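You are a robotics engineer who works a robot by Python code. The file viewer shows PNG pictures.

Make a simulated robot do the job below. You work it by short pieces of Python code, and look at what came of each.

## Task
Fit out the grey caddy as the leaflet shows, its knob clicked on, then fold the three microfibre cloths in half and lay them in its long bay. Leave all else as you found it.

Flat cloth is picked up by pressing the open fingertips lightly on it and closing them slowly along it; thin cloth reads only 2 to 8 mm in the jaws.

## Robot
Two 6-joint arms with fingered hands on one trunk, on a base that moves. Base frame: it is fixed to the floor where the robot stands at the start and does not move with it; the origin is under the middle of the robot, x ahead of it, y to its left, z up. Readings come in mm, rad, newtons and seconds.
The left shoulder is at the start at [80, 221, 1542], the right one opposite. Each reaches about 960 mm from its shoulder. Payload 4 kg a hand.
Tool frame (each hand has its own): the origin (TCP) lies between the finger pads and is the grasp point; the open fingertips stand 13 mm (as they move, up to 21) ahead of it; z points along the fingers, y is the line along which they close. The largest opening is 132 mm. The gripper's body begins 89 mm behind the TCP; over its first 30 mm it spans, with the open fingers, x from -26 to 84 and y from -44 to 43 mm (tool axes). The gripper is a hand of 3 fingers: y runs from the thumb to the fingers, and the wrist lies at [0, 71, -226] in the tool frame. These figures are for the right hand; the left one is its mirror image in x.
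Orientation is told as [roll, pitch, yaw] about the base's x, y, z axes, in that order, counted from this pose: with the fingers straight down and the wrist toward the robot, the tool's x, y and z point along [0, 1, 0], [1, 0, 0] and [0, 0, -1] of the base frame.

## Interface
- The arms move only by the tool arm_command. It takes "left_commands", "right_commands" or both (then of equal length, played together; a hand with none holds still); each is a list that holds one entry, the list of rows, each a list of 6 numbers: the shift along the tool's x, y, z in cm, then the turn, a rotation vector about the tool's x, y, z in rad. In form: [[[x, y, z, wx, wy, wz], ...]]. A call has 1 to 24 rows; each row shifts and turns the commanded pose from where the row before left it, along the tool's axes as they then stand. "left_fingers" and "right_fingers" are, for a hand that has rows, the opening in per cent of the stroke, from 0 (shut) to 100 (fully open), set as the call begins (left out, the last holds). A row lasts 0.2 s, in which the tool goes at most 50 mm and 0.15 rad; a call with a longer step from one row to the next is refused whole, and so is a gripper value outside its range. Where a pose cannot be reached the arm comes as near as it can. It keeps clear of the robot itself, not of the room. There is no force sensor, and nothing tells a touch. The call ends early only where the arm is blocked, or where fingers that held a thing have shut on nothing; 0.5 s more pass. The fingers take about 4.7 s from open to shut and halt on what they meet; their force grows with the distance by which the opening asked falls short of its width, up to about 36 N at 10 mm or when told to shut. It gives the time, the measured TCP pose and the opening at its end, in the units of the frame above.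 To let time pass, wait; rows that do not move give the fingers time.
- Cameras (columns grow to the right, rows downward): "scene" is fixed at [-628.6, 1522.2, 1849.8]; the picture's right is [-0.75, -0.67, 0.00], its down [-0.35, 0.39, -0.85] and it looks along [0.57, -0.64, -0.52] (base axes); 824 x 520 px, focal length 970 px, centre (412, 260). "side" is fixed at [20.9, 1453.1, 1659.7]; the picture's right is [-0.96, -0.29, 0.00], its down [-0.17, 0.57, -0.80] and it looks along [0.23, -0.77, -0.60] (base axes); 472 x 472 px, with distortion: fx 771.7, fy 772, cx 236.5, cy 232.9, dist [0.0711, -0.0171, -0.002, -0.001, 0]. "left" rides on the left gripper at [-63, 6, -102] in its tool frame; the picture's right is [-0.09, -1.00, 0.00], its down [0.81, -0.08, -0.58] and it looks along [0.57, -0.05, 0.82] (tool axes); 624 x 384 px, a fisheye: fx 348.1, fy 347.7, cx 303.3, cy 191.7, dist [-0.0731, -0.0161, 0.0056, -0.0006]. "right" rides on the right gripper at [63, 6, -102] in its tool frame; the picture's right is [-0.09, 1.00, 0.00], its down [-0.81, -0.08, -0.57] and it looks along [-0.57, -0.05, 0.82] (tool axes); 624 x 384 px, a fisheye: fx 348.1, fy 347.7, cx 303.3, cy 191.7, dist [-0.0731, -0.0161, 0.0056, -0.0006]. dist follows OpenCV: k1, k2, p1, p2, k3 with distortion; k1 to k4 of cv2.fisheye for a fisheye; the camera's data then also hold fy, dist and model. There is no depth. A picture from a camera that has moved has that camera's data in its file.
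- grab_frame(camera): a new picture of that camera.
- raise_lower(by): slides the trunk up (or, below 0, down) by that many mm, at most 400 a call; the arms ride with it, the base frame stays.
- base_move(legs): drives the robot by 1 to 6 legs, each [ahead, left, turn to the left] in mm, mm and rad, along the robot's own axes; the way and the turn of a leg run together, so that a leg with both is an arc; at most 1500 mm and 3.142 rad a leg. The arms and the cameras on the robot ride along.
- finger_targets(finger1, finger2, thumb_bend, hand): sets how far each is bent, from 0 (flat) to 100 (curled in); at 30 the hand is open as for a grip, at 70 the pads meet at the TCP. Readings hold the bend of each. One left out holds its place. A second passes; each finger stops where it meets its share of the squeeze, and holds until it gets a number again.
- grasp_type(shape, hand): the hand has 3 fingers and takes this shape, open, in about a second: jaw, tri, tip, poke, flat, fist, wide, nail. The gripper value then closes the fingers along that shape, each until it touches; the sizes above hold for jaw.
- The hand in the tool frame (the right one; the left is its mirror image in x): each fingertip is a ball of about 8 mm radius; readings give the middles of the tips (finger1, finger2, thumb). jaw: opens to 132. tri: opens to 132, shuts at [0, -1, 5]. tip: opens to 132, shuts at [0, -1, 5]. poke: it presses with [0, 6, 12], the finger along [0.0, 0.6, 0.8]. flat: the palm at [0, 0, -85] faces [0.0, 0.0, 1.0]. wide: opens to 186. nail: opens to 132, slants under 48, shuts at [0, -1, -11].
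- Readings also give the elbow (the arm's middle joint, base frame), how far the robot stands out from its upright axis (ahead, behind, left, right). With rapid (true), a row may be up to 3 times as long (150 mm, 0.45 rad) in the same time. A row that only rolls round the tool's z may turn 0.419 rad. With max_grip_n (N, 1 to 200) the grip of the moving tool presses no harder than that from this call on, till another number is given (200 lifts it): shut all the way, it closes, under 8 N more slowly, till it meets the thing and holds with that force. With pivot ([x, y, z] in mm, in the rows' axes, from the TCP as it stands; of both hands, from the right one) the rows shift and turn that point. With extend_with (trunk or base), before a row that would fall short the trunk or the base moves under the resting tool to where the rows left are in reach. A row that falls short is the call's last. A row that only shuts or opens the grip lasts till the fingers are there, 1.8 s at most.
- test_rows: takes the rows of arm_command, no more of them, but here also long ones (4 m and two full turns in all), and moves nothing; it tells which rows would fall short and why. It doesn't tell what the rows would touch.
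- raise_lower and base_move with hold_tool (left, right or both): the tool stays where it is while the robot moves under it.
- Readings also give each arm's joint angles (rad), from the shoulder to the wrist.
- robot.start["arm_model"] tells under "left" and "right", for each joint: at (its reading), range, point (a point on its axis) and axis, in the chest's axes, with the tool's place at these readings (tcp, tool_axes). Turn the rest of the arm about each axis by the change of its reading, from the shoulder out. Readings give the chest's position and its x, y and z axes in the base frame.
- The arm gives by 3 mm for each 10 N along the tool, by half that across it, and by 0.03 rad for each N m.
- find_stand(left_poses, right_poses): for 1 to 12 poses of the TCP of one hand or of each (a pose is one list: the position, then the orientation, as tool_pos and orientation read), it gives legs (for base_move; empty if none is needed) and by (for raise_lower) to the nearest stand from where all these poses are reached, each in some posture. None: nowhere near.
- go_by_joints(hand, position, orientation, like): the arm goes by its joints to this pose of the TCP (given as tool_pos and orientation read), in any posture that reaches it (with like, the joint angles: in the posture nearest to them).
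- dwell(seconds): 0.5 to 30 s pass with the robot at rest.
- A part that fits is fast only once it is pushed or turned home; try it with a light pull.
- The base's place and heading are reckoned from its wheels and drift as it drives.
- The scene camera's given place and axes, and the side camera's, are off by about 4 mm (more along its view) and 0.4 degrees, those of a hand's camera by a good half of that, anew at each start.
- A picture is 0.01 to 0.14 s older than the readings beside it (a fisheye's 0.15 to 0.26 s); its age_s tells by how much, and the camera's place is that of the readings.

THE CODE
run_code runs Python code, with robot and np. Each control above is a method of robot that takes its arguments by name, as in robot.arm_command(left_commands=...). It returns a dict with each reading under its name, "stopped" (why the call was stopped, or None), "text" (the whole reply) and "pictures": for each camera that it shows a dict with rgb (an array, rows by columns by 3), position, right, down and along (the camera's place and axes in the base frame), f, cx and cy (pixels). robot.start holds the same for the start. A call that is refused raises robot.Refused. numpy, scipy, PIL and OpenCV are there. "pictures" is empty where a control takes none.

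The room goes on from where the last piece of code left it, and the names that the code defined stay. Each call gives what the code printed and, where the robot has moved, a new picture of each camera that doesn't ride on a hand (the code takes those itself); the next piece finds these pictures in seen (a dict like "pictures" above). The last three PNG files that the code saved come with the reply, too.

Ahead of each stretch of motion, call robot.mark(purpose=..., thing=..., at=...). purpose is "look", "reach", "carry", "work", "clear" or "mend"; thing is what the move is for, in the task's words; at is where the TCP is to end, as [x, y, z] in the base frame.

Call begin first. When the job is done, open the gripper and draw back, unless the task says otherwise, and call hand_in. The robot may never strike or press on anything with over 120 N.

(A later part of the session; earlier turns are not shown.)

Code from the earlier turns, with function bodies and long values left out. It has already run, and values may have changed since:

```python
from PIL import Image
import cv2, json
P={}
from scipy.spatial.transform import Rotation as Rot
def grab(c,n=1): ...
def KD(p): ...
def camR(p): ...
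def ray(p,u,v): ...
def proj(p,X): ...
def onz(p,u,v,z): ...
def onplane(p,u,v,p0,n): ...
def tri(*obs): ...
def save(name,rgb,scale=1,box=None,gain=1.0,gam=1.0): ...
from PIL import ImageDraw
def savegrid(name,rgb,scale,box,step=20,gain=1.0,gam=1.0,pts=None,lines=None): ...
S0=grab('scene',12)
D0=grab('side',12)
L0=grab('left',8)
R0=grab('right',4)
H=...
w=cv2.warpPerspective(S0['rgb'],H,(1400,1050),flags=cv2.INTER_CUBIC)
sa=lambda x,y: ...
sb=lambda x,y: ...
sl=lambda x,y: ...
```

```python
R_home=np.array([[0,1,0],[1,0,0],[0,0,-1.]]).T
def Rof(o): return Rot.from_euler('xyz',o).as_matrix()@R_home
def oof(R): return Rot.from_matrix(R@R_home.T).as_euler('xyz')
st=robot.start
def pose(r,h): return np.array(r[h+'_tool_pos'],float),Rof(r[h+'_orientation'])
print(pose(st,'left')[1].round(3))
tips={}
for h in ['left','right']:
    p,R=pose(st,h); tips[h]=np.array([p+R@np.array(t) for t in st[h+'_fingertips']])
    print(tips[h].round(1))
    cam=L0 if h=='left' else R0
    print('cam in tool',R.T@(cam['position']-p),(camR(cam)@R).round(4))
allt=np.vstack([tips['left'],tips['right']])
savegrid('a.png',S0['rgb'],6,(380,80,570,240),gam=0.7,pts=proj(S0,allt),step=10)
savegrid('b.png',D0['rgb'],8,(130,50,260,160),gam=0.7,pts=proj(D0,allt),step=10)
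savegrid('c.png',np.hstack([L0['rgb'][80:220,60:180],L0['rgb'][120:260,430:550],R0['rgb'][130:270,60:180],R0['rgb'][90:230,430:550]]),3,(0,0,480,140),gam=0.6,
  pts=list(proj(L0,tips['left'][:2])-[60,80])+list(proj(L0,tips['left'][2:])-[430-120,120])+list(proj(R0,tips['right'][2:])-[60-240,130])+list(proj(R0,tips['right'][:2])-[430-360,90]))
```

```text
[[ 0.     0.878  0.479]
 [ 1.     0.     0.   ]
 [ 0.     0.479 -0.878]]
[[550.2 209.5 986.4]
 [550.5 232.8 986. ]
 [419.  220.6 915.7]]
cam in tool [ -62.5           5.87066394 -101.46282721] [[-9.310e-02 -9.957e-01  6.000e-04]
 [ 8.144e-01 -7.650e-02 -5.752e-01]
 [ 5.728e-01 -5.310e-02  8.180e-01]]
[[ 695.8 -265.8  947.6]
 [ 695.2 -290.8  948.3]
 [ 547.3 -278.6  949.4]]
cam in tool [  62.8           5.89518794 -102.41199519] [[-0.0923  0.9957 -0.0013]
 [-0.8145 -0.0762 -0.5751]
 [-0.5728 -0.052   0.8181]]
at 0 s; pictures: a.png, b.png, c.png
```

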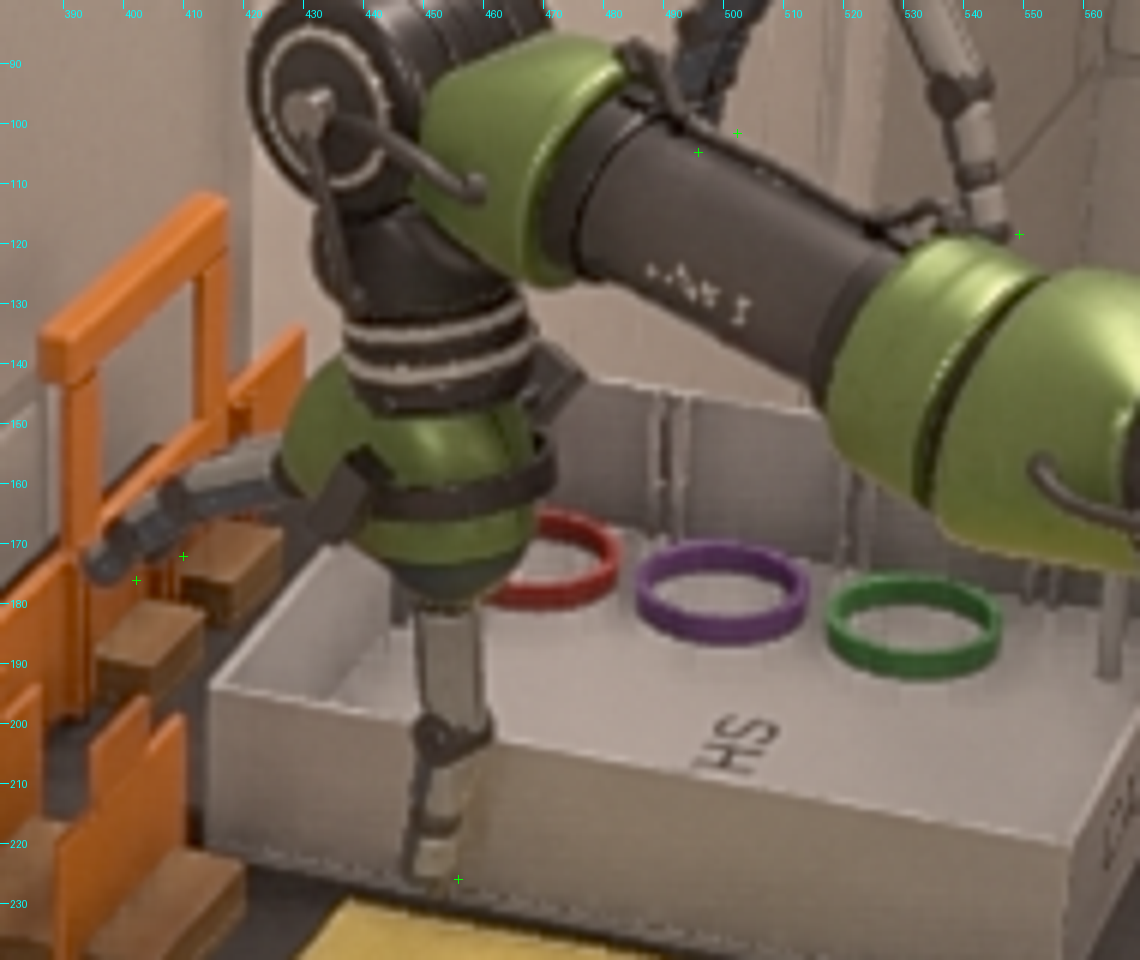

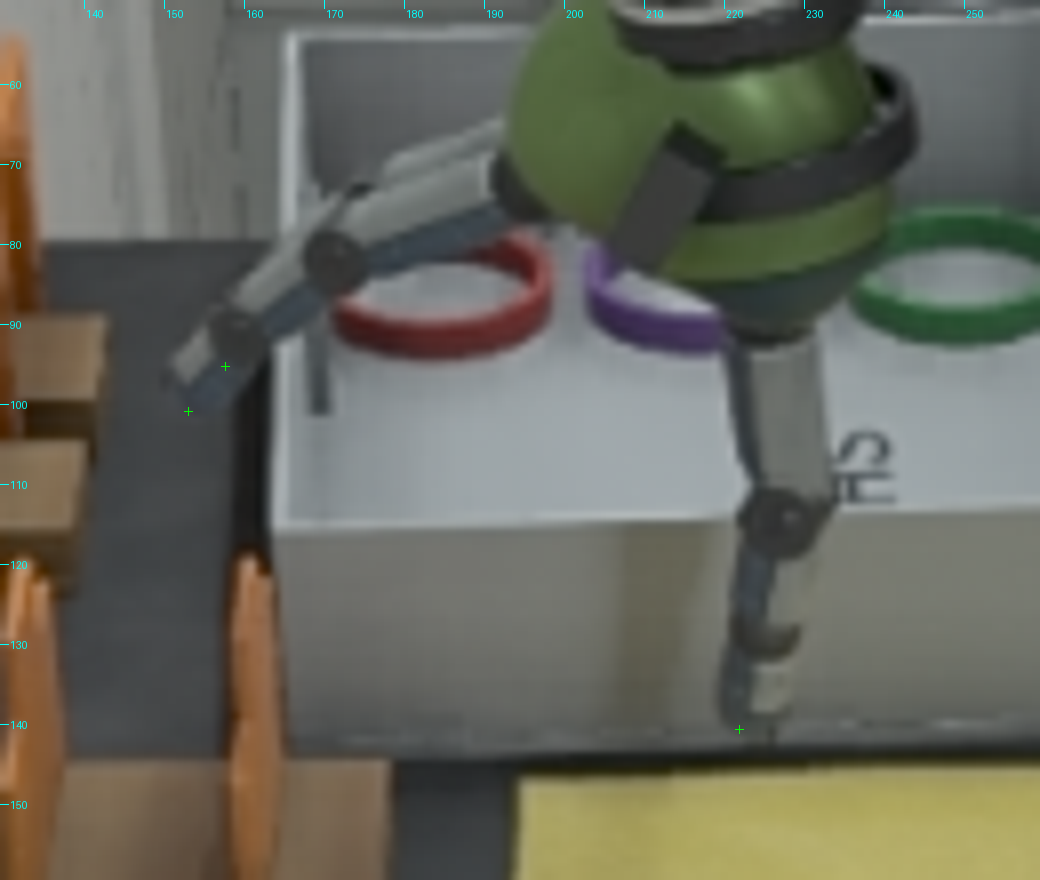

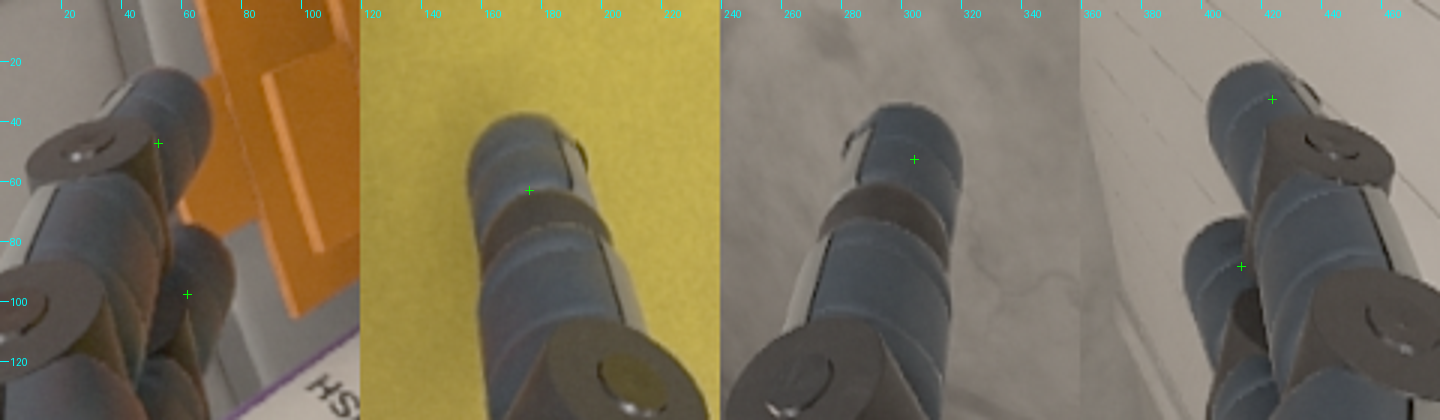

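```python
from scipy.optimize import least_squares
S0['cam']='scene'; D0['cam']='side'; L0['cam']='left'; R0['cam']='right'
_g=grab
def grab(c,n=1):
    p=_g(c,n); p['cam']=c; return p
CAL={c:np.zeros(6) for c in ['scene','side','left','right']}
def applycal(p,x,e=None):
    M=camR(p); q=dict(p)
    if e is not None: x=x+e
    q['position']=np.array(p['position'])+M.T@x[:3]
    M2=Rot.from_rotvec(x[3:]).as_matrix().T@M
    q['right'],q['down'],q['along']=M2
    return q
def cal(p): return applycal(p,CAL[p['cam']],p.get('e'))
OBS=[]; PRI={}; PTS={}
def ob(name,*os,s=0.6):
    for (p,u,v) in os: OBS.append((p,name,u,v,s*(1.6 if p['cam'] in('left','right') else 1)))
def BA(extra=None,verbose=True):
    names=sorted({o[1] for o in OBS}); views=[]
    for o in OBS:
        if not any(o[0] is v for v in views): views.append(o[0])
    hv=[v for v in views if v['cam'] in('left','right')]
    cams=['scene','side','left','right']
    for n in names:
        if n in PRI: PTS.setdefault(n,np.array(PRI[n][0],float))
        elif n not in PTS: PTS[n]=tri(*[(cal(o[0]),o[2],o[3]) for o in OBS if o[1]==n])[0]
    x0=np.concatenate([CAL[c] for c in cams]+[np.zeros(6*len(hv))]+[PTS[n] for n in names])
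    off=24+6*len(hv); idx={n:i for i,n in enumerate(names)}
    G=[(v,[o for o in OBS if o[0] is v]) for v in views]
    def f(x,det=False):
        X=x[off:].reshape(-1,3); res=[]; D=[]
        for v,os in G:
            ci=cams.index(v['cam']); e=None
            for j,w in enumerate(hv):
                if w is v: e=x[24+6*j:30+6*j]
            q=applycal(v,x[6*ci:6*ci+6],e)
            uv=proj(q,X[[idx[o[1]] for o in os]]); r=uv-np.array([[o[2],o[3]] for o in os])
            res.append((r/np.array([[o[4]] for o in os])).ravel())
            if det: D+=[(v['cam'],o[1],rr.round(1)) for o,rr in zip(os,r) if np.abs(rr).max()>2*o[4]]
        for i,c in enumerate(cams):
            sg=np.array([4,4,6,.006,.006,.006]) if i<2 else np.array([2.2,2.2,3,.004,.004,.004])
            res.append(x[6*i:6*i+6]/sg)
        for j in range(len(hv)): res.append(x[24+6*j:30+6*j]/np.array([.5,.5,.5,.0015,.0015,.0015]))
        for n in names:
            if n in PRI: res.append((X[idx[n]]-PRI[n][0])/PRI[n][1])
        if extra: res.append(np.array(extra({n:X[idx[n]] for n in names})))
        return D if det else np.concatenate(res)
    s=least_squares(f,x0,loss='soft_l1',f_scale=2.0,x_scale='jac')
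    x=s.x
    for i,c in enumerate(cams): CAL[c]=x[6*i:6*i+6]
    for j,v in enumerate(hv): v['e']=x[24+6*j:30+6*j]
    for n in names: PTS[n]=x[off:].reshape(-1,3)[idx[n]]
    if verbose:
        print('cost',s.cost,len(s.fun))
        for c in cams: print(c,CAL[c][:3].round(1),CAL[c][3:].round(4))
        for d in f(x,True): print('  big',d)
np.set_printoptions(suppress=True,precision=3,linewidth=150)
def crop(p,x0,y0,sc): return lambda x,y:(p,x0+x/sc-.5,y0+y/sc-.5)
s8=crop(S0,290,100,8); d8=crop(D0,70,20,8); l3=crop(L0,100,0,3); s6=crop(S0,380,80,6); d8b=crop(D0,130,50,8)
ob('knob',s8(764,1187),d8(748,1268),l3(656,622))
ob('blue',s8(567,1310),sb(419,899),l3(650,897))
ob('white',s8(429,1491),sb(422,1038),l3(704,1066))
ob('blkA',s8(922,1128),d8(868,1166),l3(719,456),s=0.9)
ob('blkB',s8(1046,990),d8(872,1001),l3(660,87),s=0.9)
ob('blkAb',s8(920,1196),d8(864,1237),l3(755,425),s=0.9)
ob('d1near',s8(802,962),d8(721,1018),l3(500,592),s=0.9)
ob('d1far',s8(957,792),d8(741,815),l3(380,87),s=0.9)
ob('d1tabn',s8(845,829),d8(724,876),l3(387,496),s=0.9)
ob('d1tabf',s8(910,769),d8(730,797),l3(331,277),s=0.9)
ob('d2near',s8(606,908),d8(487,1025),l3(308,572),s=0.9)
ob('d2far',s8(767,752),d8(521,821),l3(196,152),s=0.9)
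ob('d2tabn',s8(653,790),d8(489,879),l3(199,490),s=0.9)
ob('d2tabf',s8(717,730),d8(503,799),l3(148,315),s=0.9)
ob('d3far',s8(576,719),d8(301,822),l3(75,205),s=0.9)
ob('Lnear',s8(687,690),d8(392,768),l3(90,92),s=0.9)
ob('yelNL',s8(777,1520),sb(604,1000),l3(899,930),s=0.9)
ob('tealFL',s8(775,1545),sb(617,1012),l3(916,954),s=0.9)
ob('cadNL',sa(425,520),sb(472,480)); ob('cadNR',sa(1143,655),sb(1230,457)); ob('cadNRb',sa(1132,797),sb(1222,600))
ob('yelFL',sa(543,701),sb(626,636)); ob('yelFR',sa(1117,831),sb(1239,634))
ob('gring',sa(1011,463),sb(901,311)); ob('spb',sa(1174,513),sb(1061,329))
ob('hnear',s8(789,290),d8(373,330)); ob('hfar',s8(1009,100),d8(424,106),s=0.9)
nomL=np.array([[-12,74,5],[12,74,5],[0,-75,4.]]); nomR=nomL*[-1,1,1]
p,R=pose(st,'left')
for i in range(3): PRI['tl%d'%i]=(p+R@nomL[i],0.7)
p,R=pose(st,'right')
for i in range(3): PRI['tr%d'%i]=(p+R@nomR[i],0.7)
ob('tl1',s6(110,562),d8b(196,384),s=0.8); ob('tl2',s6(432,864),d8b(753,703),s=0.8); ob('tr2',s6(990,220),s=1.0)
ob('tl0',(L0,60+157/3-.5,80+122/3-.5),s=1); ob('tl1',(L0,60+187/3-.5,80+272/3-.5),s=1); ob('tl2',(L0,310+525/3-.5,120+171/3-.5),s=1)
ob('tr2',(R0,-180+903/3-.5,130+161/3-.5),s=1); ob('tr0',(R0,70+1261/3-.5,90+115/3-.5),s=1); ob('tr1',(R0,70+1231/3-.5,90+266/3-.5),s=1)
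BA()
for n in PTS: print(n,PTS[n].round(1))
```

```text
cost 9.082769260007112 220
scene [-0.4  1.1 -0.3] [-0.002  0.006 -0.002]
side [ 0.1 -1.   2. ] [-0.005 -0.003  0.002]
left [ 0.1  2.2 -0.4] [-0.001  0.    -0.   ]
right [ 1.1 -0.5 -0.9] [ 0.     0.001 -0.001]
Lnear [651.6 190.1 909. ]
blkA [502.6 262.5 862.7]
blkAb [502.6 263.  842.4]
blkB [527.  187.  861.7]
blue [496.4 398.1 872.9]
cadNL [562.9 165.7 910.8]
cadNR [274.6  59.1 909.8]
cadNRb [274.2  58.  843.2]
d1far [558.6 186.4 908.5]
d1near [526.9 281.  909.2]
d1tabf [549.4 215.2 930.1]
d1tabn [537.  252.2 930.8]
d2far [610.7 203.5 908.2]
d2near [579.4 297.7 909.8]
d2tabf [601.4 232.3 930.3]
d2tabn [589.4 269.1 930.7]
d3far [662.7 220.9 907.9]
gring [ 465.5 -123.3  862.8]
hfar [724.9 -21.  990.2]
hnear [676.2 123.5 994.5]
knob [512.1 311.6 862.2]
spb [ 396.6 -153.4  849.4]
tealFL [418.3 408.4 845.3]
tl0 [550.7 209.  986.5]
tl1 [550.8 232.5 986. ]
tl2 [419.2 220.6 915.6]
tr0 [ 695.3 -266.6  948.3]
tr1 [ 695.2 -290.2  948. ]
tr2 [ 546.3 -278.2  949.5]
white [464.4 476.5 873. ]
yelFL [502.3 158.8 844.4]
yelFR [260.6  88.9 846.5]
yelNL [426.1 400.9 844.8]
at 0 s; pictures: none, as the robot has not moved
```

```python
A=0.32
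E1=np.array([np.cos(A),np.sin(A),0]); E2=np.array([-np.sin(A),np.cos(A),0]); EZ=np.array([0,0,1.])
RB=np.array([E1,E2,EZ]).T
def B(u,v,z): return RB@np.array([u,v,z],float)
def toB(X): return np.asarray(X,float)@RB
def ortho(name,p,z,ur,vr,sc=1.0,gam=0.8,step=50,pts=None,gain=1.0):
    # picture: up = +u (to the wall), left = +v
    W=int((vr[1]-vr[0])*sc); H=int((ur[1]-ur[0])*sc)
    vv,uu=np.meshgrid(vr[1]-(np.arange(W)+.5)/sc,ur[1]-(np.arange(H)+.5)/sc)
    X=np.stack([uu,vv,np.full_like(uu,z)],-1)@RB.T
    uv=proj(cal(p),X).astype(np.float32)
    im=cv2.remap(np.asarray(p['rgb'],np.float32),uv[...,0],uv[...,1],cv2.INTER_CUBIC)
    raw=im
    im=Image.fromarray((255*(np.clip(im*gain,0,255)/255)**gam).astype(np.uint8)); d=ImageDraw.Draw(im)
    for v in range(int(np.ceil(vr[0]/step))*step,int(vr[1]),step):
        x=(vr[1]-v)*sc; d.line([x,0,x,8],fill=(0,255,255)); d.text((x+2,8),str(v),fill=(0,255,255))
        for u in range(int(np.ceil(ur[0]/step))*step,int(ur[1]),step):
            y=(ur[1]-u)*sc; d.point([(x,y),(x+1,y),(x-1,y),(x,y+1),(x,y-1)],fill=(0,255,255))
    for u in range(int(np.ceil(ur[0]/step))*step,int(ur[1]),step):
        y=(ur[1]-u)*sc; d.line([0,y,8,y],fill=(0,255,255)); d.text((10,y-5),str(u),fill=(0,255,255))
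    if pts is not None:
        for q in pts:
            x=(vr[1]-q[1])*sc; y=(ur[1]-q[0])*sc; d.line([x-5,y,x+5,y],fill=(255,0,255)); d.line([x,y-5,x,y+5],fill=(255,0,255))
    if name: im.save(name)
    return im,raw
ortho('a.png',S0,844,(200,850),(-400,1000),1.1)
ortho('b.png',D0,844,(200,850),(-400,1000),1.1)
for n in PTS: print(n,toB(PTS[n]).round(1))
```

```text
Lnear [678.4 -24.5 909. ]
blkA [559.6  91.  862.7]
blkAb [559.9  91.6 842.4]
blkB [559.1  11.8 861.7]
blue [596.5 221.7 872.9]
cadNL [586.4 -19.8 910.8]
cadNR [279.2 -30.3 909.8]
cadNRb [278.5 -31.2 843.2]
d1far [588.9   1.2 908.5]
d1near [588.6 100.9 909.2]
d1tabf [589.2  31.4 930.1]
d1tabn [589.1  70.5 930.8]
d2far [643.7   1.1 908.2]
d2near [643.6 100.4 909.8]
d2tabf [643.9  31.3 930.3]
d2tabn [644.1  70.  930.7]
d3far [698.5   1.2 907.9]
gring [ 403.  -263.5  862.8]
hfar [ 681.5 -247.9  990.2]
hnear [680.7 -95.5 994.5]
knob [584.1 134.7 862.2]
spb [ 328.2 -270.4  849.4]
tealFL [525.6 256.1 845.3]
tl0 [588.5  25.1 986.5]
tl1 [596.   47.4 986. ]
tl2 [467.3  77.5 915.6]
tr0 [ 576.2 -471.8  948.3]
tr1 [ 568.6 -494.2  948. ]
tr2 [ 431.  -435.9  949.5]
white [590.8 306.3 873. ]
yelFL [526.8  -7.3 844.4]
yelFR [275.3   2.4 846.5]
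yelNL [530.6 246.5 844.8]
at 0 s; pictures: a.png, b.png
```

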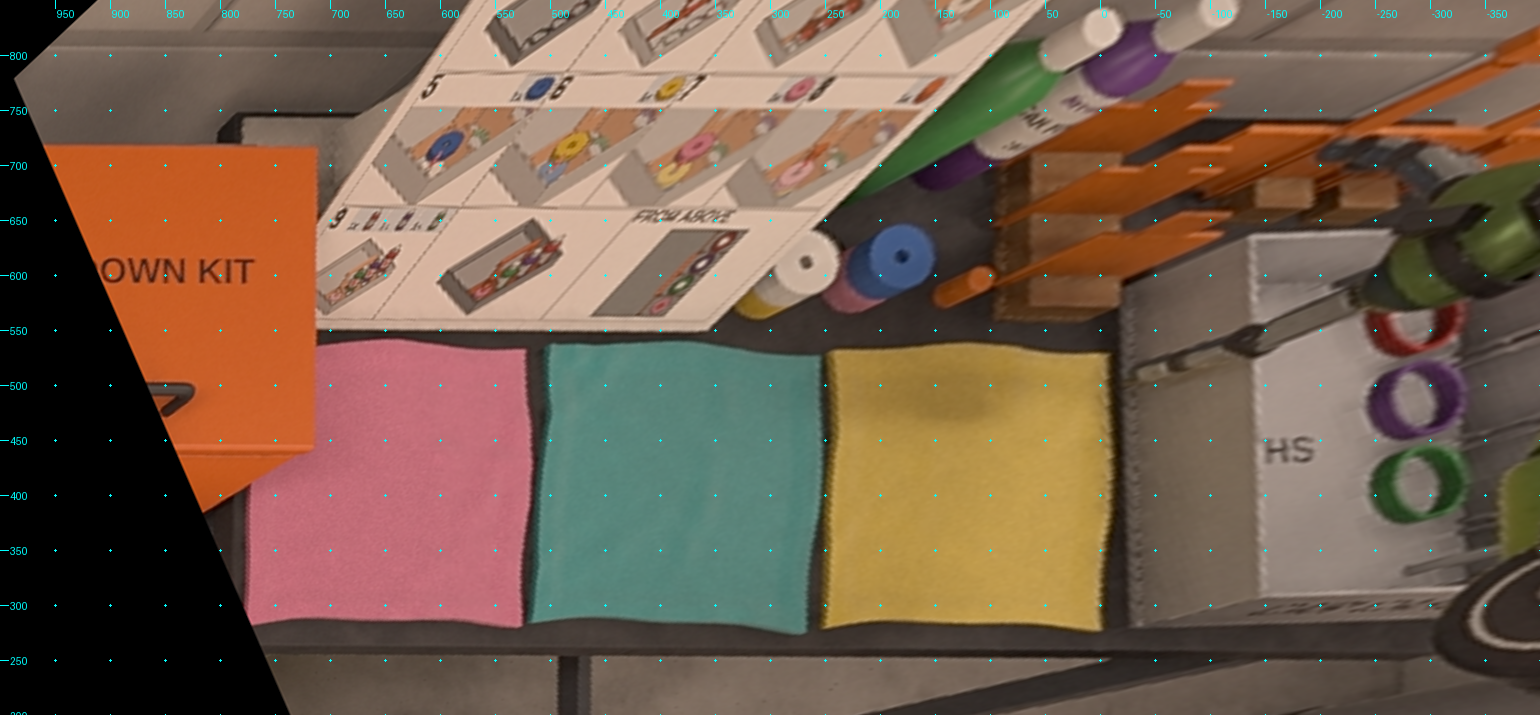

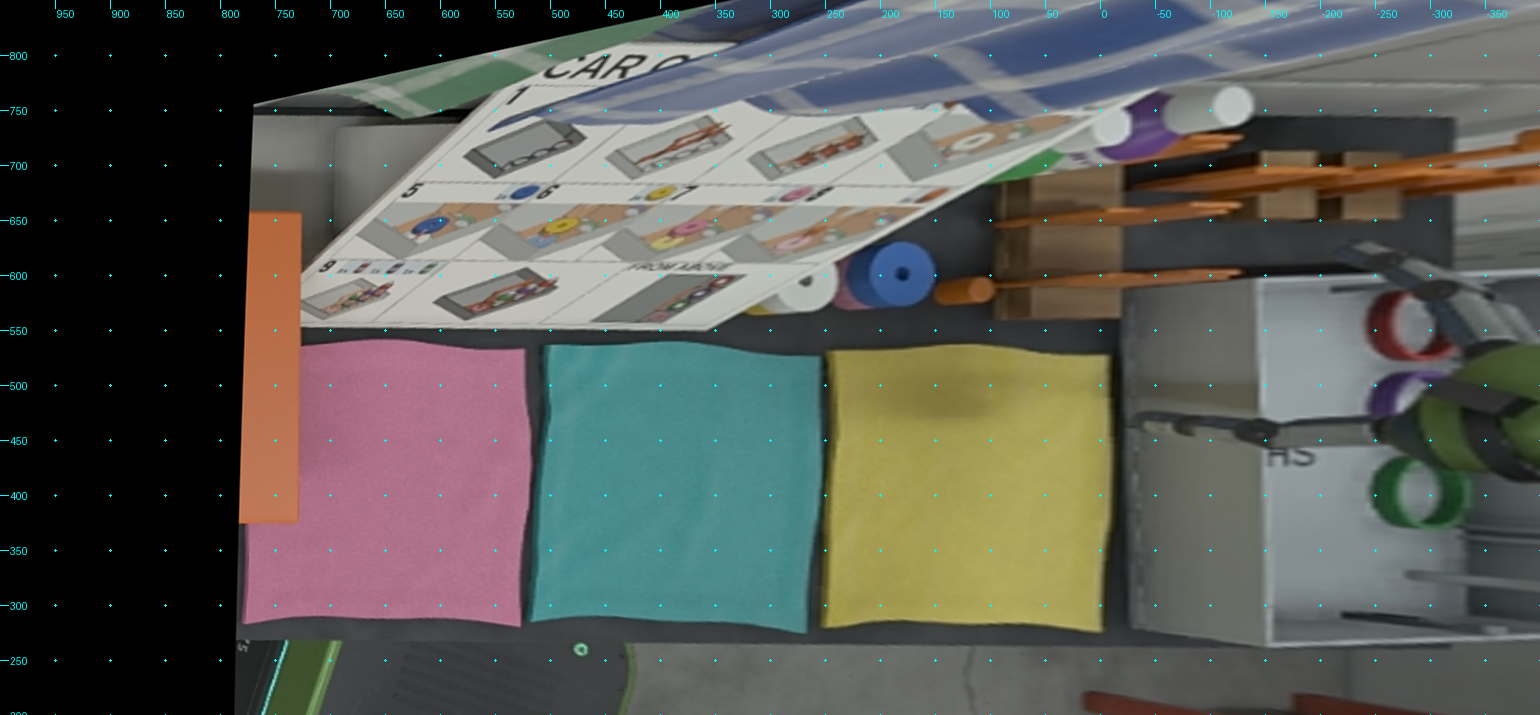

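```python
AM=st['arm_model']
def rotm(a,t):
    a=np.asarray(a,float); n=np.linalg.norm(a)
    if n<1e-9: return np.eye(3)
    a=a/n; K=np.array([[0,-a[2],a[1]],[a[2],0,-a[0]],[-a[1],a[0],0]])
    return np.eye(3)+np.sin(t)*K+(1-np.cos(t))*K@K
def chest_of(r): return np.array(r['chest position'],float),np.array(r['chest axes'],float).T
def FK(h,q,ch,full=False):
    m=AM[h]; R=np.eye(3); t=np.zeros(3); P=[];Ax=[]
    for i in range(7):
        p=R@np.array(m['point'][i])+t; a=R@np.array(m['axis'][i])
        P.append(p); Ax.append(a)
        Ri=rotm(a,q[i]-m['at'][i]); R=Ri@R; t=Ri@(t-p)+p
    tcp=R@np.array(m['tcp'])+t; Rt=R@np.array(m['tool_axes']).T
    c,C=ch
    if full: return C@tcp+c,C@Rt,np.array(P)@C.T+c,np.array(Ax)@C.T
    return C@tcp+c,C@Rt
JI=[0,1,3,4,5,6]
def IK(h,p,R,ch,q0,it=60,clip=True):
    q=np.array(q0,float); rg=np.array(AM[h]['range'])
    for k in range(it):
        t,Rt,P,Ax=FK(h,q,ch,True)
        e=np.concatenate([p-t,300*Rot.from_matrix(R@Rt.T).as_rotvec()])
        if np.linalg.norm(e)<0.2: break
        J=np.array([np.concatenate([np.cross(Ax[i],t-P[i]),300*Ax[i]]) for i in JI]).T
        dq=np.linalg.solve(J.T@J+100*np.eye(6),J.T@e); dq*=min(1,0.4/np.abs(dq).max())
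        q[JI]+=dq
        if clip: q=np.clip(q,rg[:,0],rg[:,1])
    return q,np.linalg.norm(e)
def margin(h,q):
    rg=np.array(AM[h]['range']); return np.minimum(q-rg[:,0],rg[:,1]-q)[JI].min()
def IKall(h,p,R,ch,n=14,seed=0):
    rs=np.random.RandomState(seed); out=[]; rg=np.array(AM[h]['range'])
    for k in range(n):
        q0=np.array([rs.uniform(-.7,.7),rs.uniform(0,.9),0,rs.uniform(.5,1.8),rs.uniform(-2.5,2.5),rs.choice([-1.3,1.3]),rs.uniform(-2.8,2.8)])
        q,e=IK(h,p,R,ch,q0,40)
        if e<1 and not any(np.abs(q-o).max()<.05 for o in out): out.append(q)
    return out
ch0=chest_of(st)
for h in ['left','right']:
    t,Rt,P,Ax=FK(h,st[h+'_joint angles'],ch0,True); print(t,st[h+'_tool_pos'],oof(Rt)); 
    print((P-t)@Rt); print(Ax[6]@Rt)
def RT(yaw,pitch=0,roll=0):
    # yaw relative to the bench frame; pitch<0 leans the fingers toward tool +y
    return Rof([roll,pitch,yaw+A])
for h in ['left','right']:
  for nm,pp in [('handle',B(680,-172,985)),('handle in',B(433,-215,1010)),('div3',B(698,50,920)),('div in',B(433,-265,960)),('pad',B(591,306,865)),('spin',B(328,-270,940)),('bottle',B(690,300,980))]:
    s=''
    for yaw in np.arange(-3,3.2,.5):
        sol=IKall(h,pp,RT(yaw),ch0,6)
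        s+=' %.1f:%s'%(yaw,'-' if not sol else '%.2f'%max(margin(h,q) for q in sol))
    print(h,nm,s)
```

```text
[481.074 220.749 956.868] [483.3, 220.7, 955.2] [ 0.    -0.503 -0.   ]
[[   0.003  -18.926 -797.127]
 [   0.024  -68.958 -706.407]
 [   0.047 -130.132 -612.026]
 [  -0.002 -241.108 -371.129]
 [  -0.01  -149.524 -300.138]
 [   0.058   70.737 -225.635]
 [   0.073   25.784 -171.981]]
[ 0.     0.643 -0.766]
[ 618.706 -278.056  955.016] [621.3, -278.3, 953.3] [ 0.001 -0.002 -0.   ]
[[  57.384 -537.204 -692.136]
 [  57.338 -537.501 -588.534]
 [  49.927 -459.426 -507.819]
 [  30.218 -250.276 -346.008]
 [  21.115 -153.771 -282.455]
 [   0.048   70.672 -225.602]
 [  -0.037   25.74  -171.994]]
[ 0.    -0.643  0.766]
left handle  -3.0:0.82 -2.5:0.59 -2.0:- -1.5:- -1.0:- -0.5:- 0.0:- 0.5:- 1.0:- 1.5:0.72 2.0:0.61 2.5:- 3.0:0.48
left handle in  -3.0:0.45 -2.5:0.17 -2.0:- -1.5:- -1.0:- -0.5:- 0.0:- 0.5:0.11 1.0:0.39 1.5:0.65 2.0:0.10 2.5:0.23 3.0:0.61
left div3  -3.0:0.43 -2.5:0.88 -2.0:0.62 -1.5:0.44 -1.0:- -0.5:- 0.0:- 0.5:- 1.0:0.34 1.5:0.60 2.0:0.36 2.5:0.46 3.0:0.01
left div in  -3.0:0.58 -2.5:0.31 -2.0:0.09 -1.5:- -1.0:- -0.5:- 0.0:0.09 0.5:0.31 1.0:0.58 1.5:0.67 2.0:0.05 2.5:0.34 3.0:0.74
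left pad  -3.0:- -2.5:0.47 -2.0:0.90 -1.5:0.59 -1.0:0.33 -0.5:0.16 0.0:0.08 0.5:0.08 1.0:0.15 1.5:0.32 2.0:0.57 2.5:0.38 3.0:0.52
left spin  -3.0:0.47 -2.5:0.19 -2.0:- -1.5:- -1.0:- -0.5:- 0.0:0.14 0.5:0.40 1.0:0.69 1.5:0.47 2.0:- 2.5:0.58 3.0:0.64
left bottle  -3.0:- -2.5:0.42 -2.0:0.68 -1.5:0.41 -1.0:0.17 -0.5:0.01 0.0:- 0.5:- 1.0:0.03 1.5:0.20 2.0:0.42 2.5:0.30 3.0:0.32
right handle  -3.0:- -2.5:0.65 -2.0:- -1.5:- -1.0:- -0.5:- 0.0:- 0.5:- 1.0:- 1.5:- 2.0:- 2.5:0.55 3.0:0.22
right handle in  -3.0:- -2.5:0.54 -2.0:0.40 -1.5:0.10 -1.0:- -0.5:- 0.0:- 0.5:- 1.0:- 1.5:0.05 2.0:0.35 2.5:0.63 3.0:0.09
right div3  -3.0:- -2.5:- -2.0:- -1.5:- -1.0:- -0.5:- 0.0:- 0.5:- 1.0:- 1.5:- 2.0:- 2.5:- 3.0:-
right div in  -3.0:0.15 -2.5:0.73 -2.0:0.44 -1.5:0.14 -1.0:- -0.5:- 0.0:- 0.5:- 1.0:- 1.5:0.23 2.0:0.53 2.5:0.58 3.0:-
right pad  -3.0:- -2.5:- -2.0:- -1.5:- -1.0:- -0.5:- 0.0:- 0.5:- 1.0:- 1.5:- 2.0:- 2.5:- 3.0:-
right spin  -3.0:0.24 -2.5:0.62 -2.0:0.42 -1.5:0.11 -1.0:- -0.5:- 0.0:- 0.5:- 1.0:- 1.5:0.24 2.0:0.57 2.5:0.60 3.0:-
right bottle  -3.0:- -2.5:- -2.0:- -1.5:- -1.0:- -0.5:- 0.0:- 0.5:- 1.0:- 1.5:- 2.0:- 2.5:- 3.0:-
at 0 s; pictures: none, as the robot has not moved
```

```python
cS=cal(S0); cD=cal(D0); cL=cal(L0)
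savegrid('a.png',S0['rgb'],3,(0,0,460,520),gam=0.8)
savegrid('b.png',D0['rgb'],3,(0,0,472,472),gam=0.8)
savegrid('c.png',D0['rgb'],8,(155,40,325,150),gam=0.8,step=10)
```

```text
at 0 s; pictures: a.png, b.png, c.png
```

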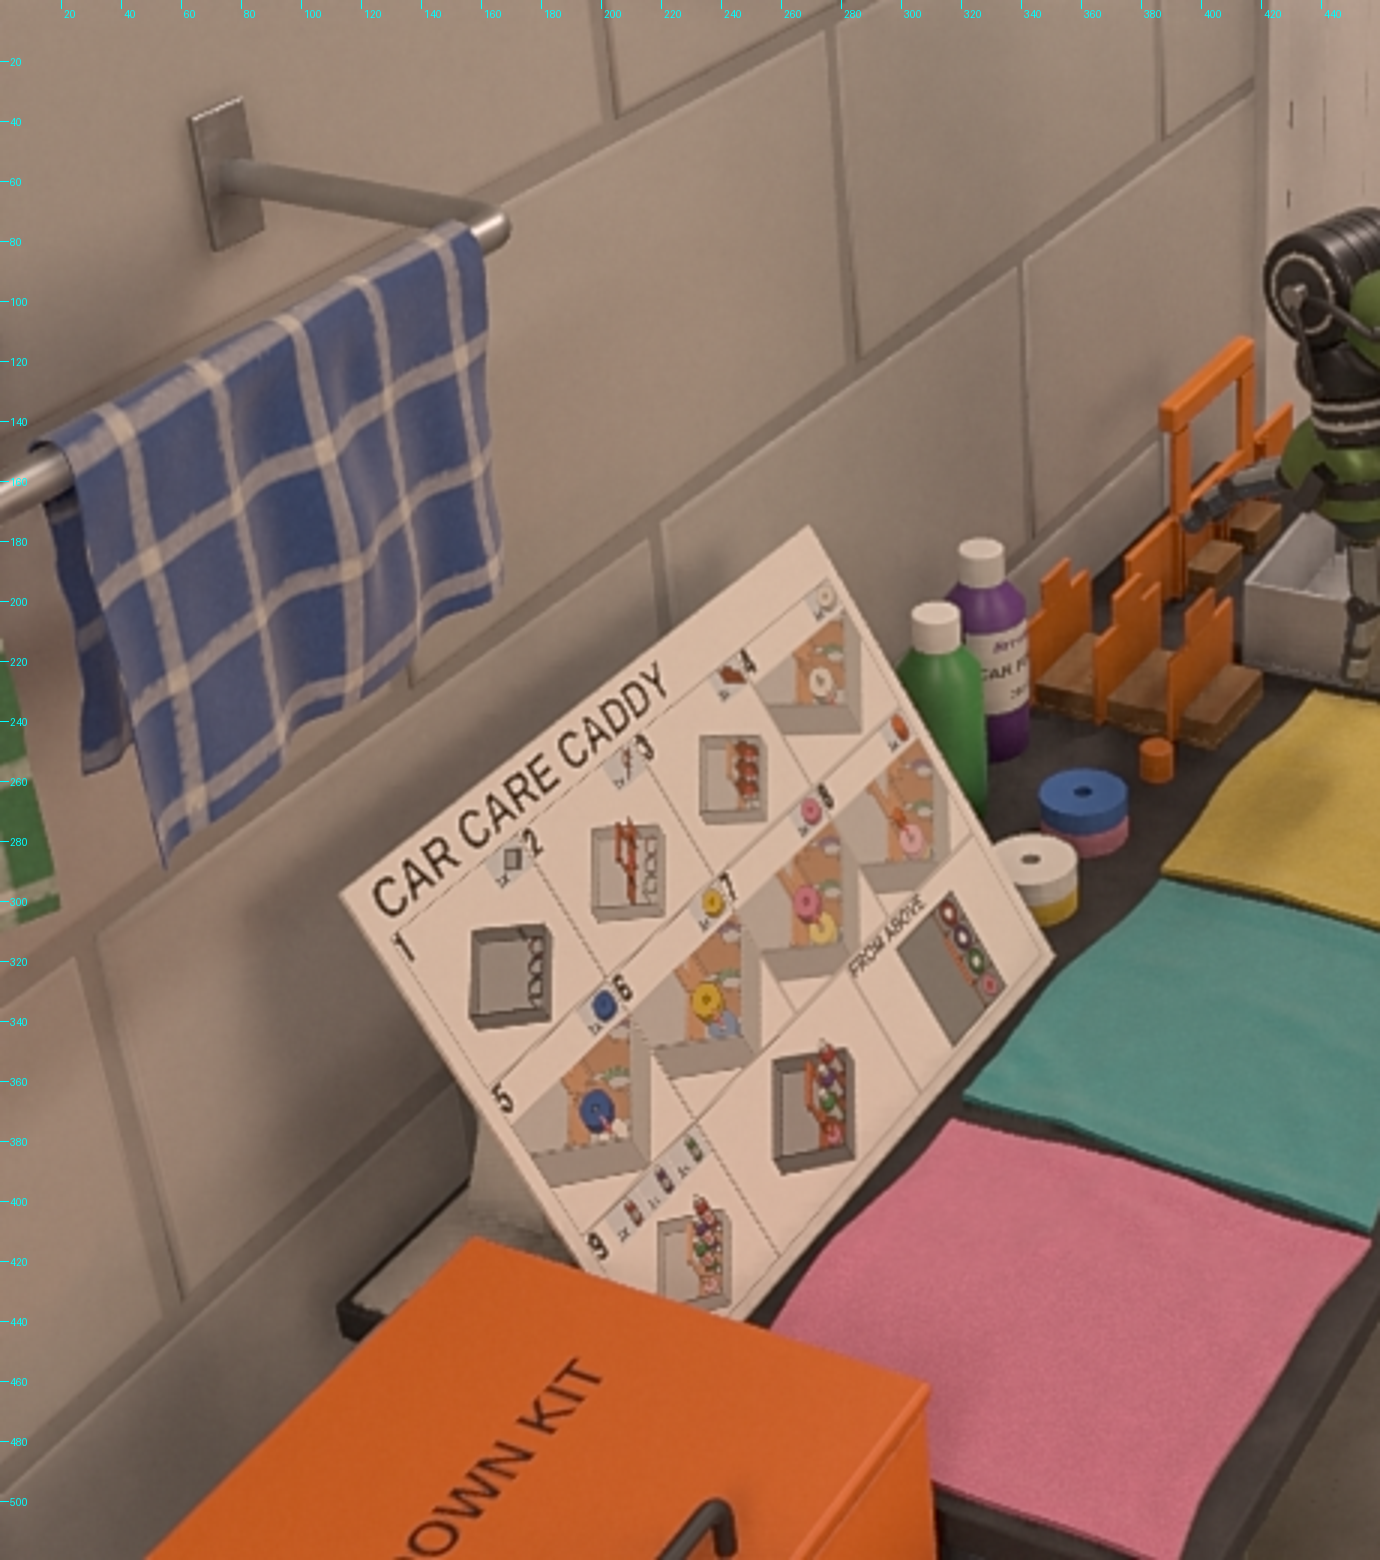

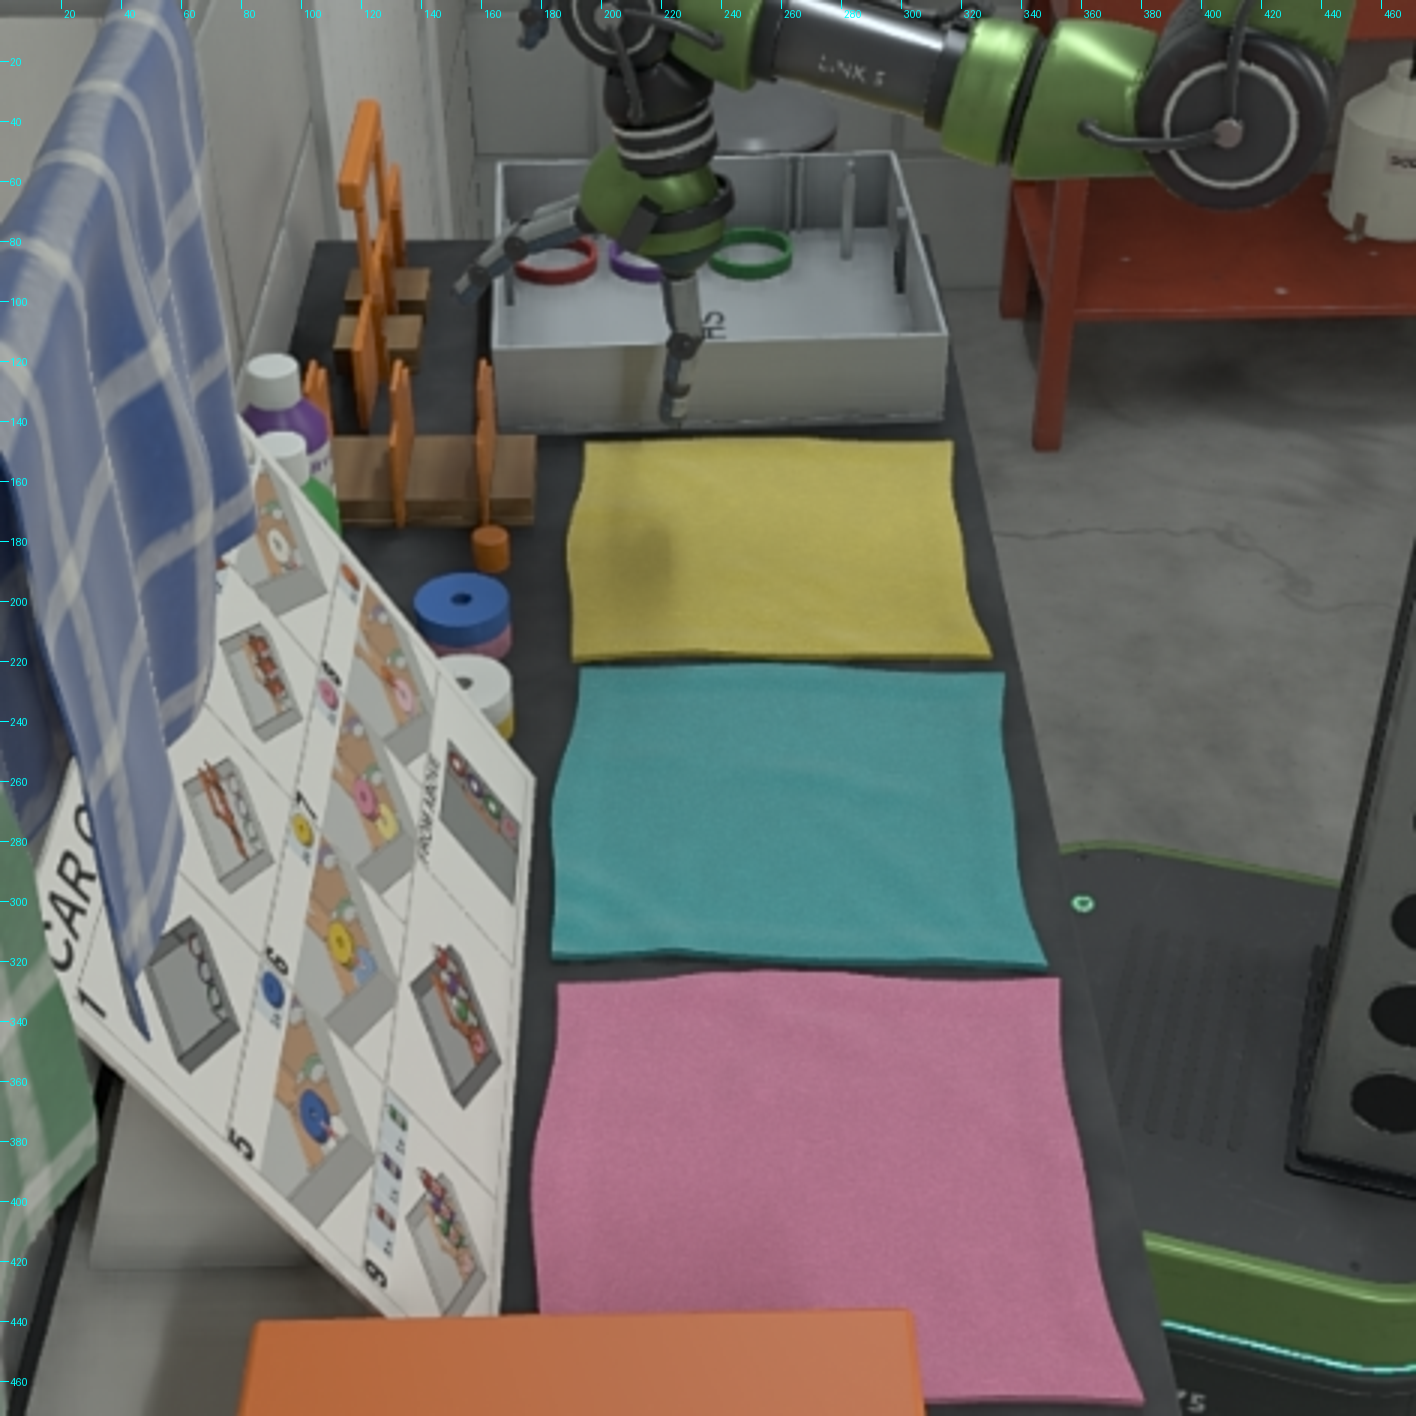

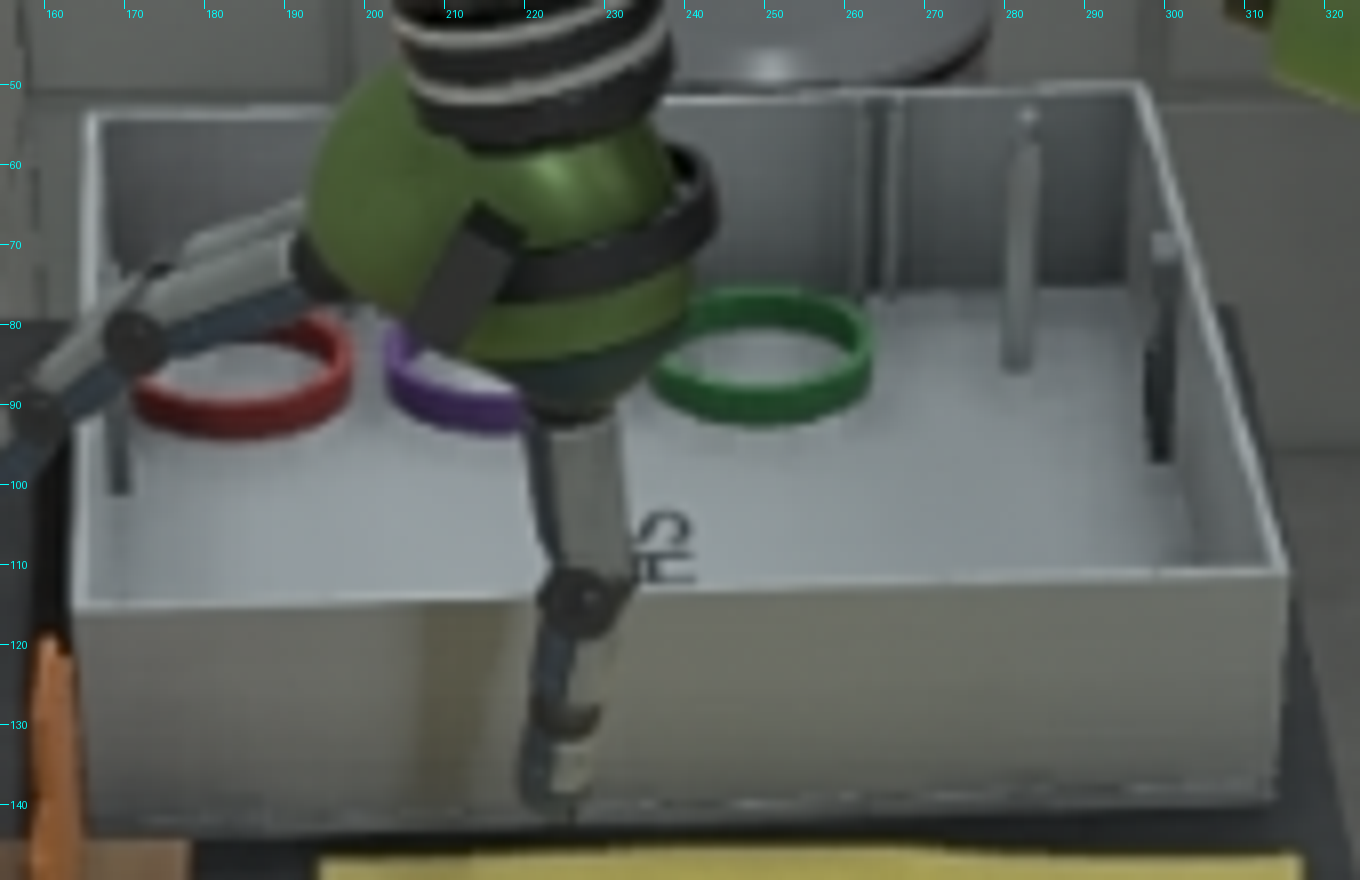

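```python
s3=crop(S0,0,0,3); d3=crop(D0,0,0,3); d8c=crop(D0,155,40,8)
ob('boxFL',s3(473,1238),d3(256,1321),s=0.8); ob('boxFR',s3(930,1387),d3(909,1308),s=0.8)
ob('leafB',s3(1054,957),d3(535,779),s=0.8)
ob('tealNL',s3(964,1097),d3(553,956),s=0.8); ob('pinkFL',s3(952,1120),d3(559,983),s=0.8); ob('pinkFR',s3(1371,1240),d3(1059,978),s=0.8)
ob('towelB',s3(166,868),d3(150,1040),s=1.0)
ob('pcap',s8(297,662),d8(166,815)); ob('gcap',s8(176,834),d8(182,1023),s=1.0)
BA()
cS=cal(S0); cD=cal(D0); cL=cal(L0)
for n in ['boxFL','boxFR','leafB','towelB','pcap','gcap','tealNL','pinkFL','pinkFR','cadNL','cadNR','blue','white','knob','blkAb']: print(n,toB(PTS[n]).round(1))
def onu(p,u,v,U): return toB(onplane(cal(p),u,v,B(U,0,0),E1)).round(1)
def onv(p,u,v,V): return toB(onplane(cal(p),u,v,B(0,V,0),E2)).round(1)
def onZ(p,u,v,z): return toB(onz(cal(p),u,v,z)).round(1)
print('towel corner2',toB(tri((cS,)+s3(497,598)[1:],(cD,)+d3(252,538)[1:])[0]))
print('leaf top',onv(*s3(808,525),355))
for U in [760,780,800,820]:
    print(U,'plate',onu(*s3(228,177),U))
for U in [640,660,680]: print(U,'rail end',onu(*s3(495,225),U),onu(*s3(10,490),U))
# wall joints seen in both pictures
print('wall corner',onv(*s3(1268,300),-420),onv(*d3(315,140),-420))
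print('caddy far corners',onZ(*d8c(88,114),910.5),onZ(*d8c(1141,83),910.5))
print('slots',onZ(*d8c(1163,240),910.5),onZ(*d8c(113,270),910.5),onZ(*d8c(880,100),910.5))
print('spindle top',onv(*d8c(1028,116),-270))
print('bench far',onZ(*d3(318,241),842),onZ(*d3(930,238),842))
print('bench back', onZ(*s3(338,1307),842))
for q in [(545,476),(600,424),(524,520)]: print('base',onZ(S0,*q,250))
```

```text
cost 9.68432067142729 256
scene [-0.5  1.7  0.2] [-0.002  0.006 -0.002]
side [ 0.  -1.7  1.1] [-0.006 -0.003  0.002]
left [ 0.1  2.3 -0.5] [-0.001  0.    -0.   ]
right [ 1.1 -0.5 -0.9] [ 0.     0.001 -0.001]
boxFL [635.8 801.5 939.6]
boxFR [387.5 804.5 940.3]
leafB [549.6 358.9 844.2]
towelB [ 602.2  967.9 1257.2]
pcap [704.8 142.7 988.3]
gcap [691.1 230.5 986.6]
tealNL [535.7 501.2 842.7]
pinkFL [532.2 521.8 842.8]
pinkFR [280.3 527.7 845.4]
cadNL [586.4 -19.8 910.8]
cadNR [279.2 -29.7 910.2]
blue [596.4 221.7 872.9]
white [590.7 306.3 873. ]
knob [584.  134.7 862.2]
blkAb [559.8  91.6 842.4]
towel corner2 [ 604.062  757.222 1266.5  ]
leaf top [ 701.   355.  1101.8]
760 plate [ 760.   701.8 1414.4]
780 plate [ 780.   680.4 1404.5]
800 plate [ 800.   658.9 1394.6]
820 plate [ 820.   637.5 1384.7]
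640 rail end [ 640.   678.3 1402.8] [ 640.   963.6 1403.1]
660 rail end [ 660.   652.8 1391. ] [ 660.   945.7 1391.3]
680 rail end [ 680.   627.3 1379.3] [ 680.   927.7 1379.6]
wall corner [ 737.1 -420.   948. ] [ 750.1 -420.   885.3]
caddy far corners [ 596.2 -316.1  910.5] [ 289.9 -327.6  910.5]
slots [ 293.1 -222.9  910.5] [ 584.8 -213.5  910.5] [ 366.7 -318.7  910.5]
spindle top [ 327.8 -270.   926.7]
bench far [ 742.7 -326.3  842. ] [ 258.2 -316.9  842. ]
bench back [747.5 783.5 842. ]
base [248.1  -8.6 250. ]
base [ 175.  -238.5  250. ]
base [251.3 141.5 250. ]
at 0 s; pictures: none, as the robot has not moved
```

```python
def RTr(yaw,tilt=0,lean=0):
    # fingers down, yaw in bench frame; tilt about the closing axis (tool y), lean about tool x
    return RT(yaw)@rotm([0,1,0],tilt)@rotm([1,0,0],lean)
for tilt in [-.3,-.15,0,.15,.3]:
    print('tilt',tilt)
    for nm,pp,yaw in [('grasp',B(680,-172,985),np.pi),('lift',B(680,-172,1030),np.pi),('over',B(438,-218,1075),-np.pi/2+.035),('in',B(438,-218,990),-np.pi/2+.035)]:
        print('  R',nm,[q[JI].round(2).tolist() for q in IKall('right',pp,RTr(yaw,tilt),ch0,12)])
    for nm,pp,yaw in [('grasp',B(680,-172,985),np.pi),('over',B(438,-218,1075),-np.pi/2+.035),('in',B(438,-218,990),-np.pi/2+.035)]:
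        print('  L',nm,[q[JI].round(2).tolist() for q in IKall('left',pp,RTr(yaw,tilt),ch0,12)])
```

```text
tilt -0.3
  R grasp [[-0.31, 0.69, 0.77, -2.8, 0.77, -0.06]]
  R lift [[-0.31, 0.66, 0.95, -2.85, 0.91, 0.01]]
  R over []
  R in [[-0.22, 0.34, 1.36, -2.42, 1.98, -1.4], [-0.22, 0.34, 1.36, 0.72, -1.98, 1.74]]
  L grasp [[-0.42, 0.85, 0.47, 2.38, 1.05, 0.93], [-0.42, 0.85, 0.47, -0.76, -1.05, -2.21]]
  L over []
  L in []
tilt -0.15
  R grasp []
  R lift []
  R over []
  R in [[-0.21, 0.24, 1.51, -2.42, 1.92, -1.46], [-0.21, 0.24, 1.51, 0.72, -1.92, 1.68]]
  L grasp [[-0.38, 0.7, 0.78, 2.53, 1.06, 0.84], [-0.38, 0.69, 0.78, -0.61, -1.06, -2.3]]
  L over []
  L in []
tilt 0
  R grasp [[-0.42, 0.69, 0.79, -0.09, -0.79, -3.0]]
  R lift []
  R over []
  R in [[-0.2, 0.15, 1.64, -2.42, 1.84, -1.55], [-0.2, 0.15, 1.64, 0.72, -1.84, 1.59]]
  L grasp [[-0.34, 0.6, 0.95, 2.66, 1.02, 0.8], [-0.34, 0.6, 0.95, -0.48, -1.02, -2.34]]
  L over []
  L in []
tilt 0.15
  R grasp [[-0.48, 0.72, 0.74, 2.84, 0.8, 0.24], [-0.48, 0.72, 0.74, -0.31, -0.8, -2.9]]
  R lift [[-0.48, 0.69, 0.93, -0.27, -0.95, -2.96]]
  R over [[-0.18, 0.12, 1.93, -2.37, 1.92, -1.47], [-0.18, 0.12, 1.93, 0.77, -1.92, 1.67]]
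  R in [[-0.18, 0.07, 1.74, -2.42, 1.74, -1.64], [-0.18, 0.07, 1.74, 0.72, -1.74, 1.5]]
  L grasp [[-0.29, 0.53, 1.06, 2.8, 0.96, 0.77], [-0.29, 0.53, 1.06, -0.34, -0.96, -2.37]]
  L over []
  L in []
tilt 0.3
  R grasp [[-0.53, 0.76, 0.63, 2.62, 0.8, 0.36], [-0.53, 0.76, 0.63, -0.52, -0.8, -2.79]]
  R lift [[-0.53, 0.72, 0.85, 2.69, 0.95, 0.25], [-0.53, 0.72, 0.85, -0.45, -0.95, -2.89]]
  R over [[-0.17, 0.03, 2.01, -2.37, 1.81, -1.59], [-0.17, 0.03, 2.01, 0.77, -1.81, 1.56]]
  R in [[-0.17, -0.02, 1.82, -2.4, 1.63, -1.76], [-0.17, -0.02, 1.82, 0.74, -1.63, 1.38]]
  L grasp [[-0.24, 0.47, 1.14, -0.19, -0.88, -2.41]]
  L over []
  L in []
at 0 s; pictures: none, as the robot has not moved
```

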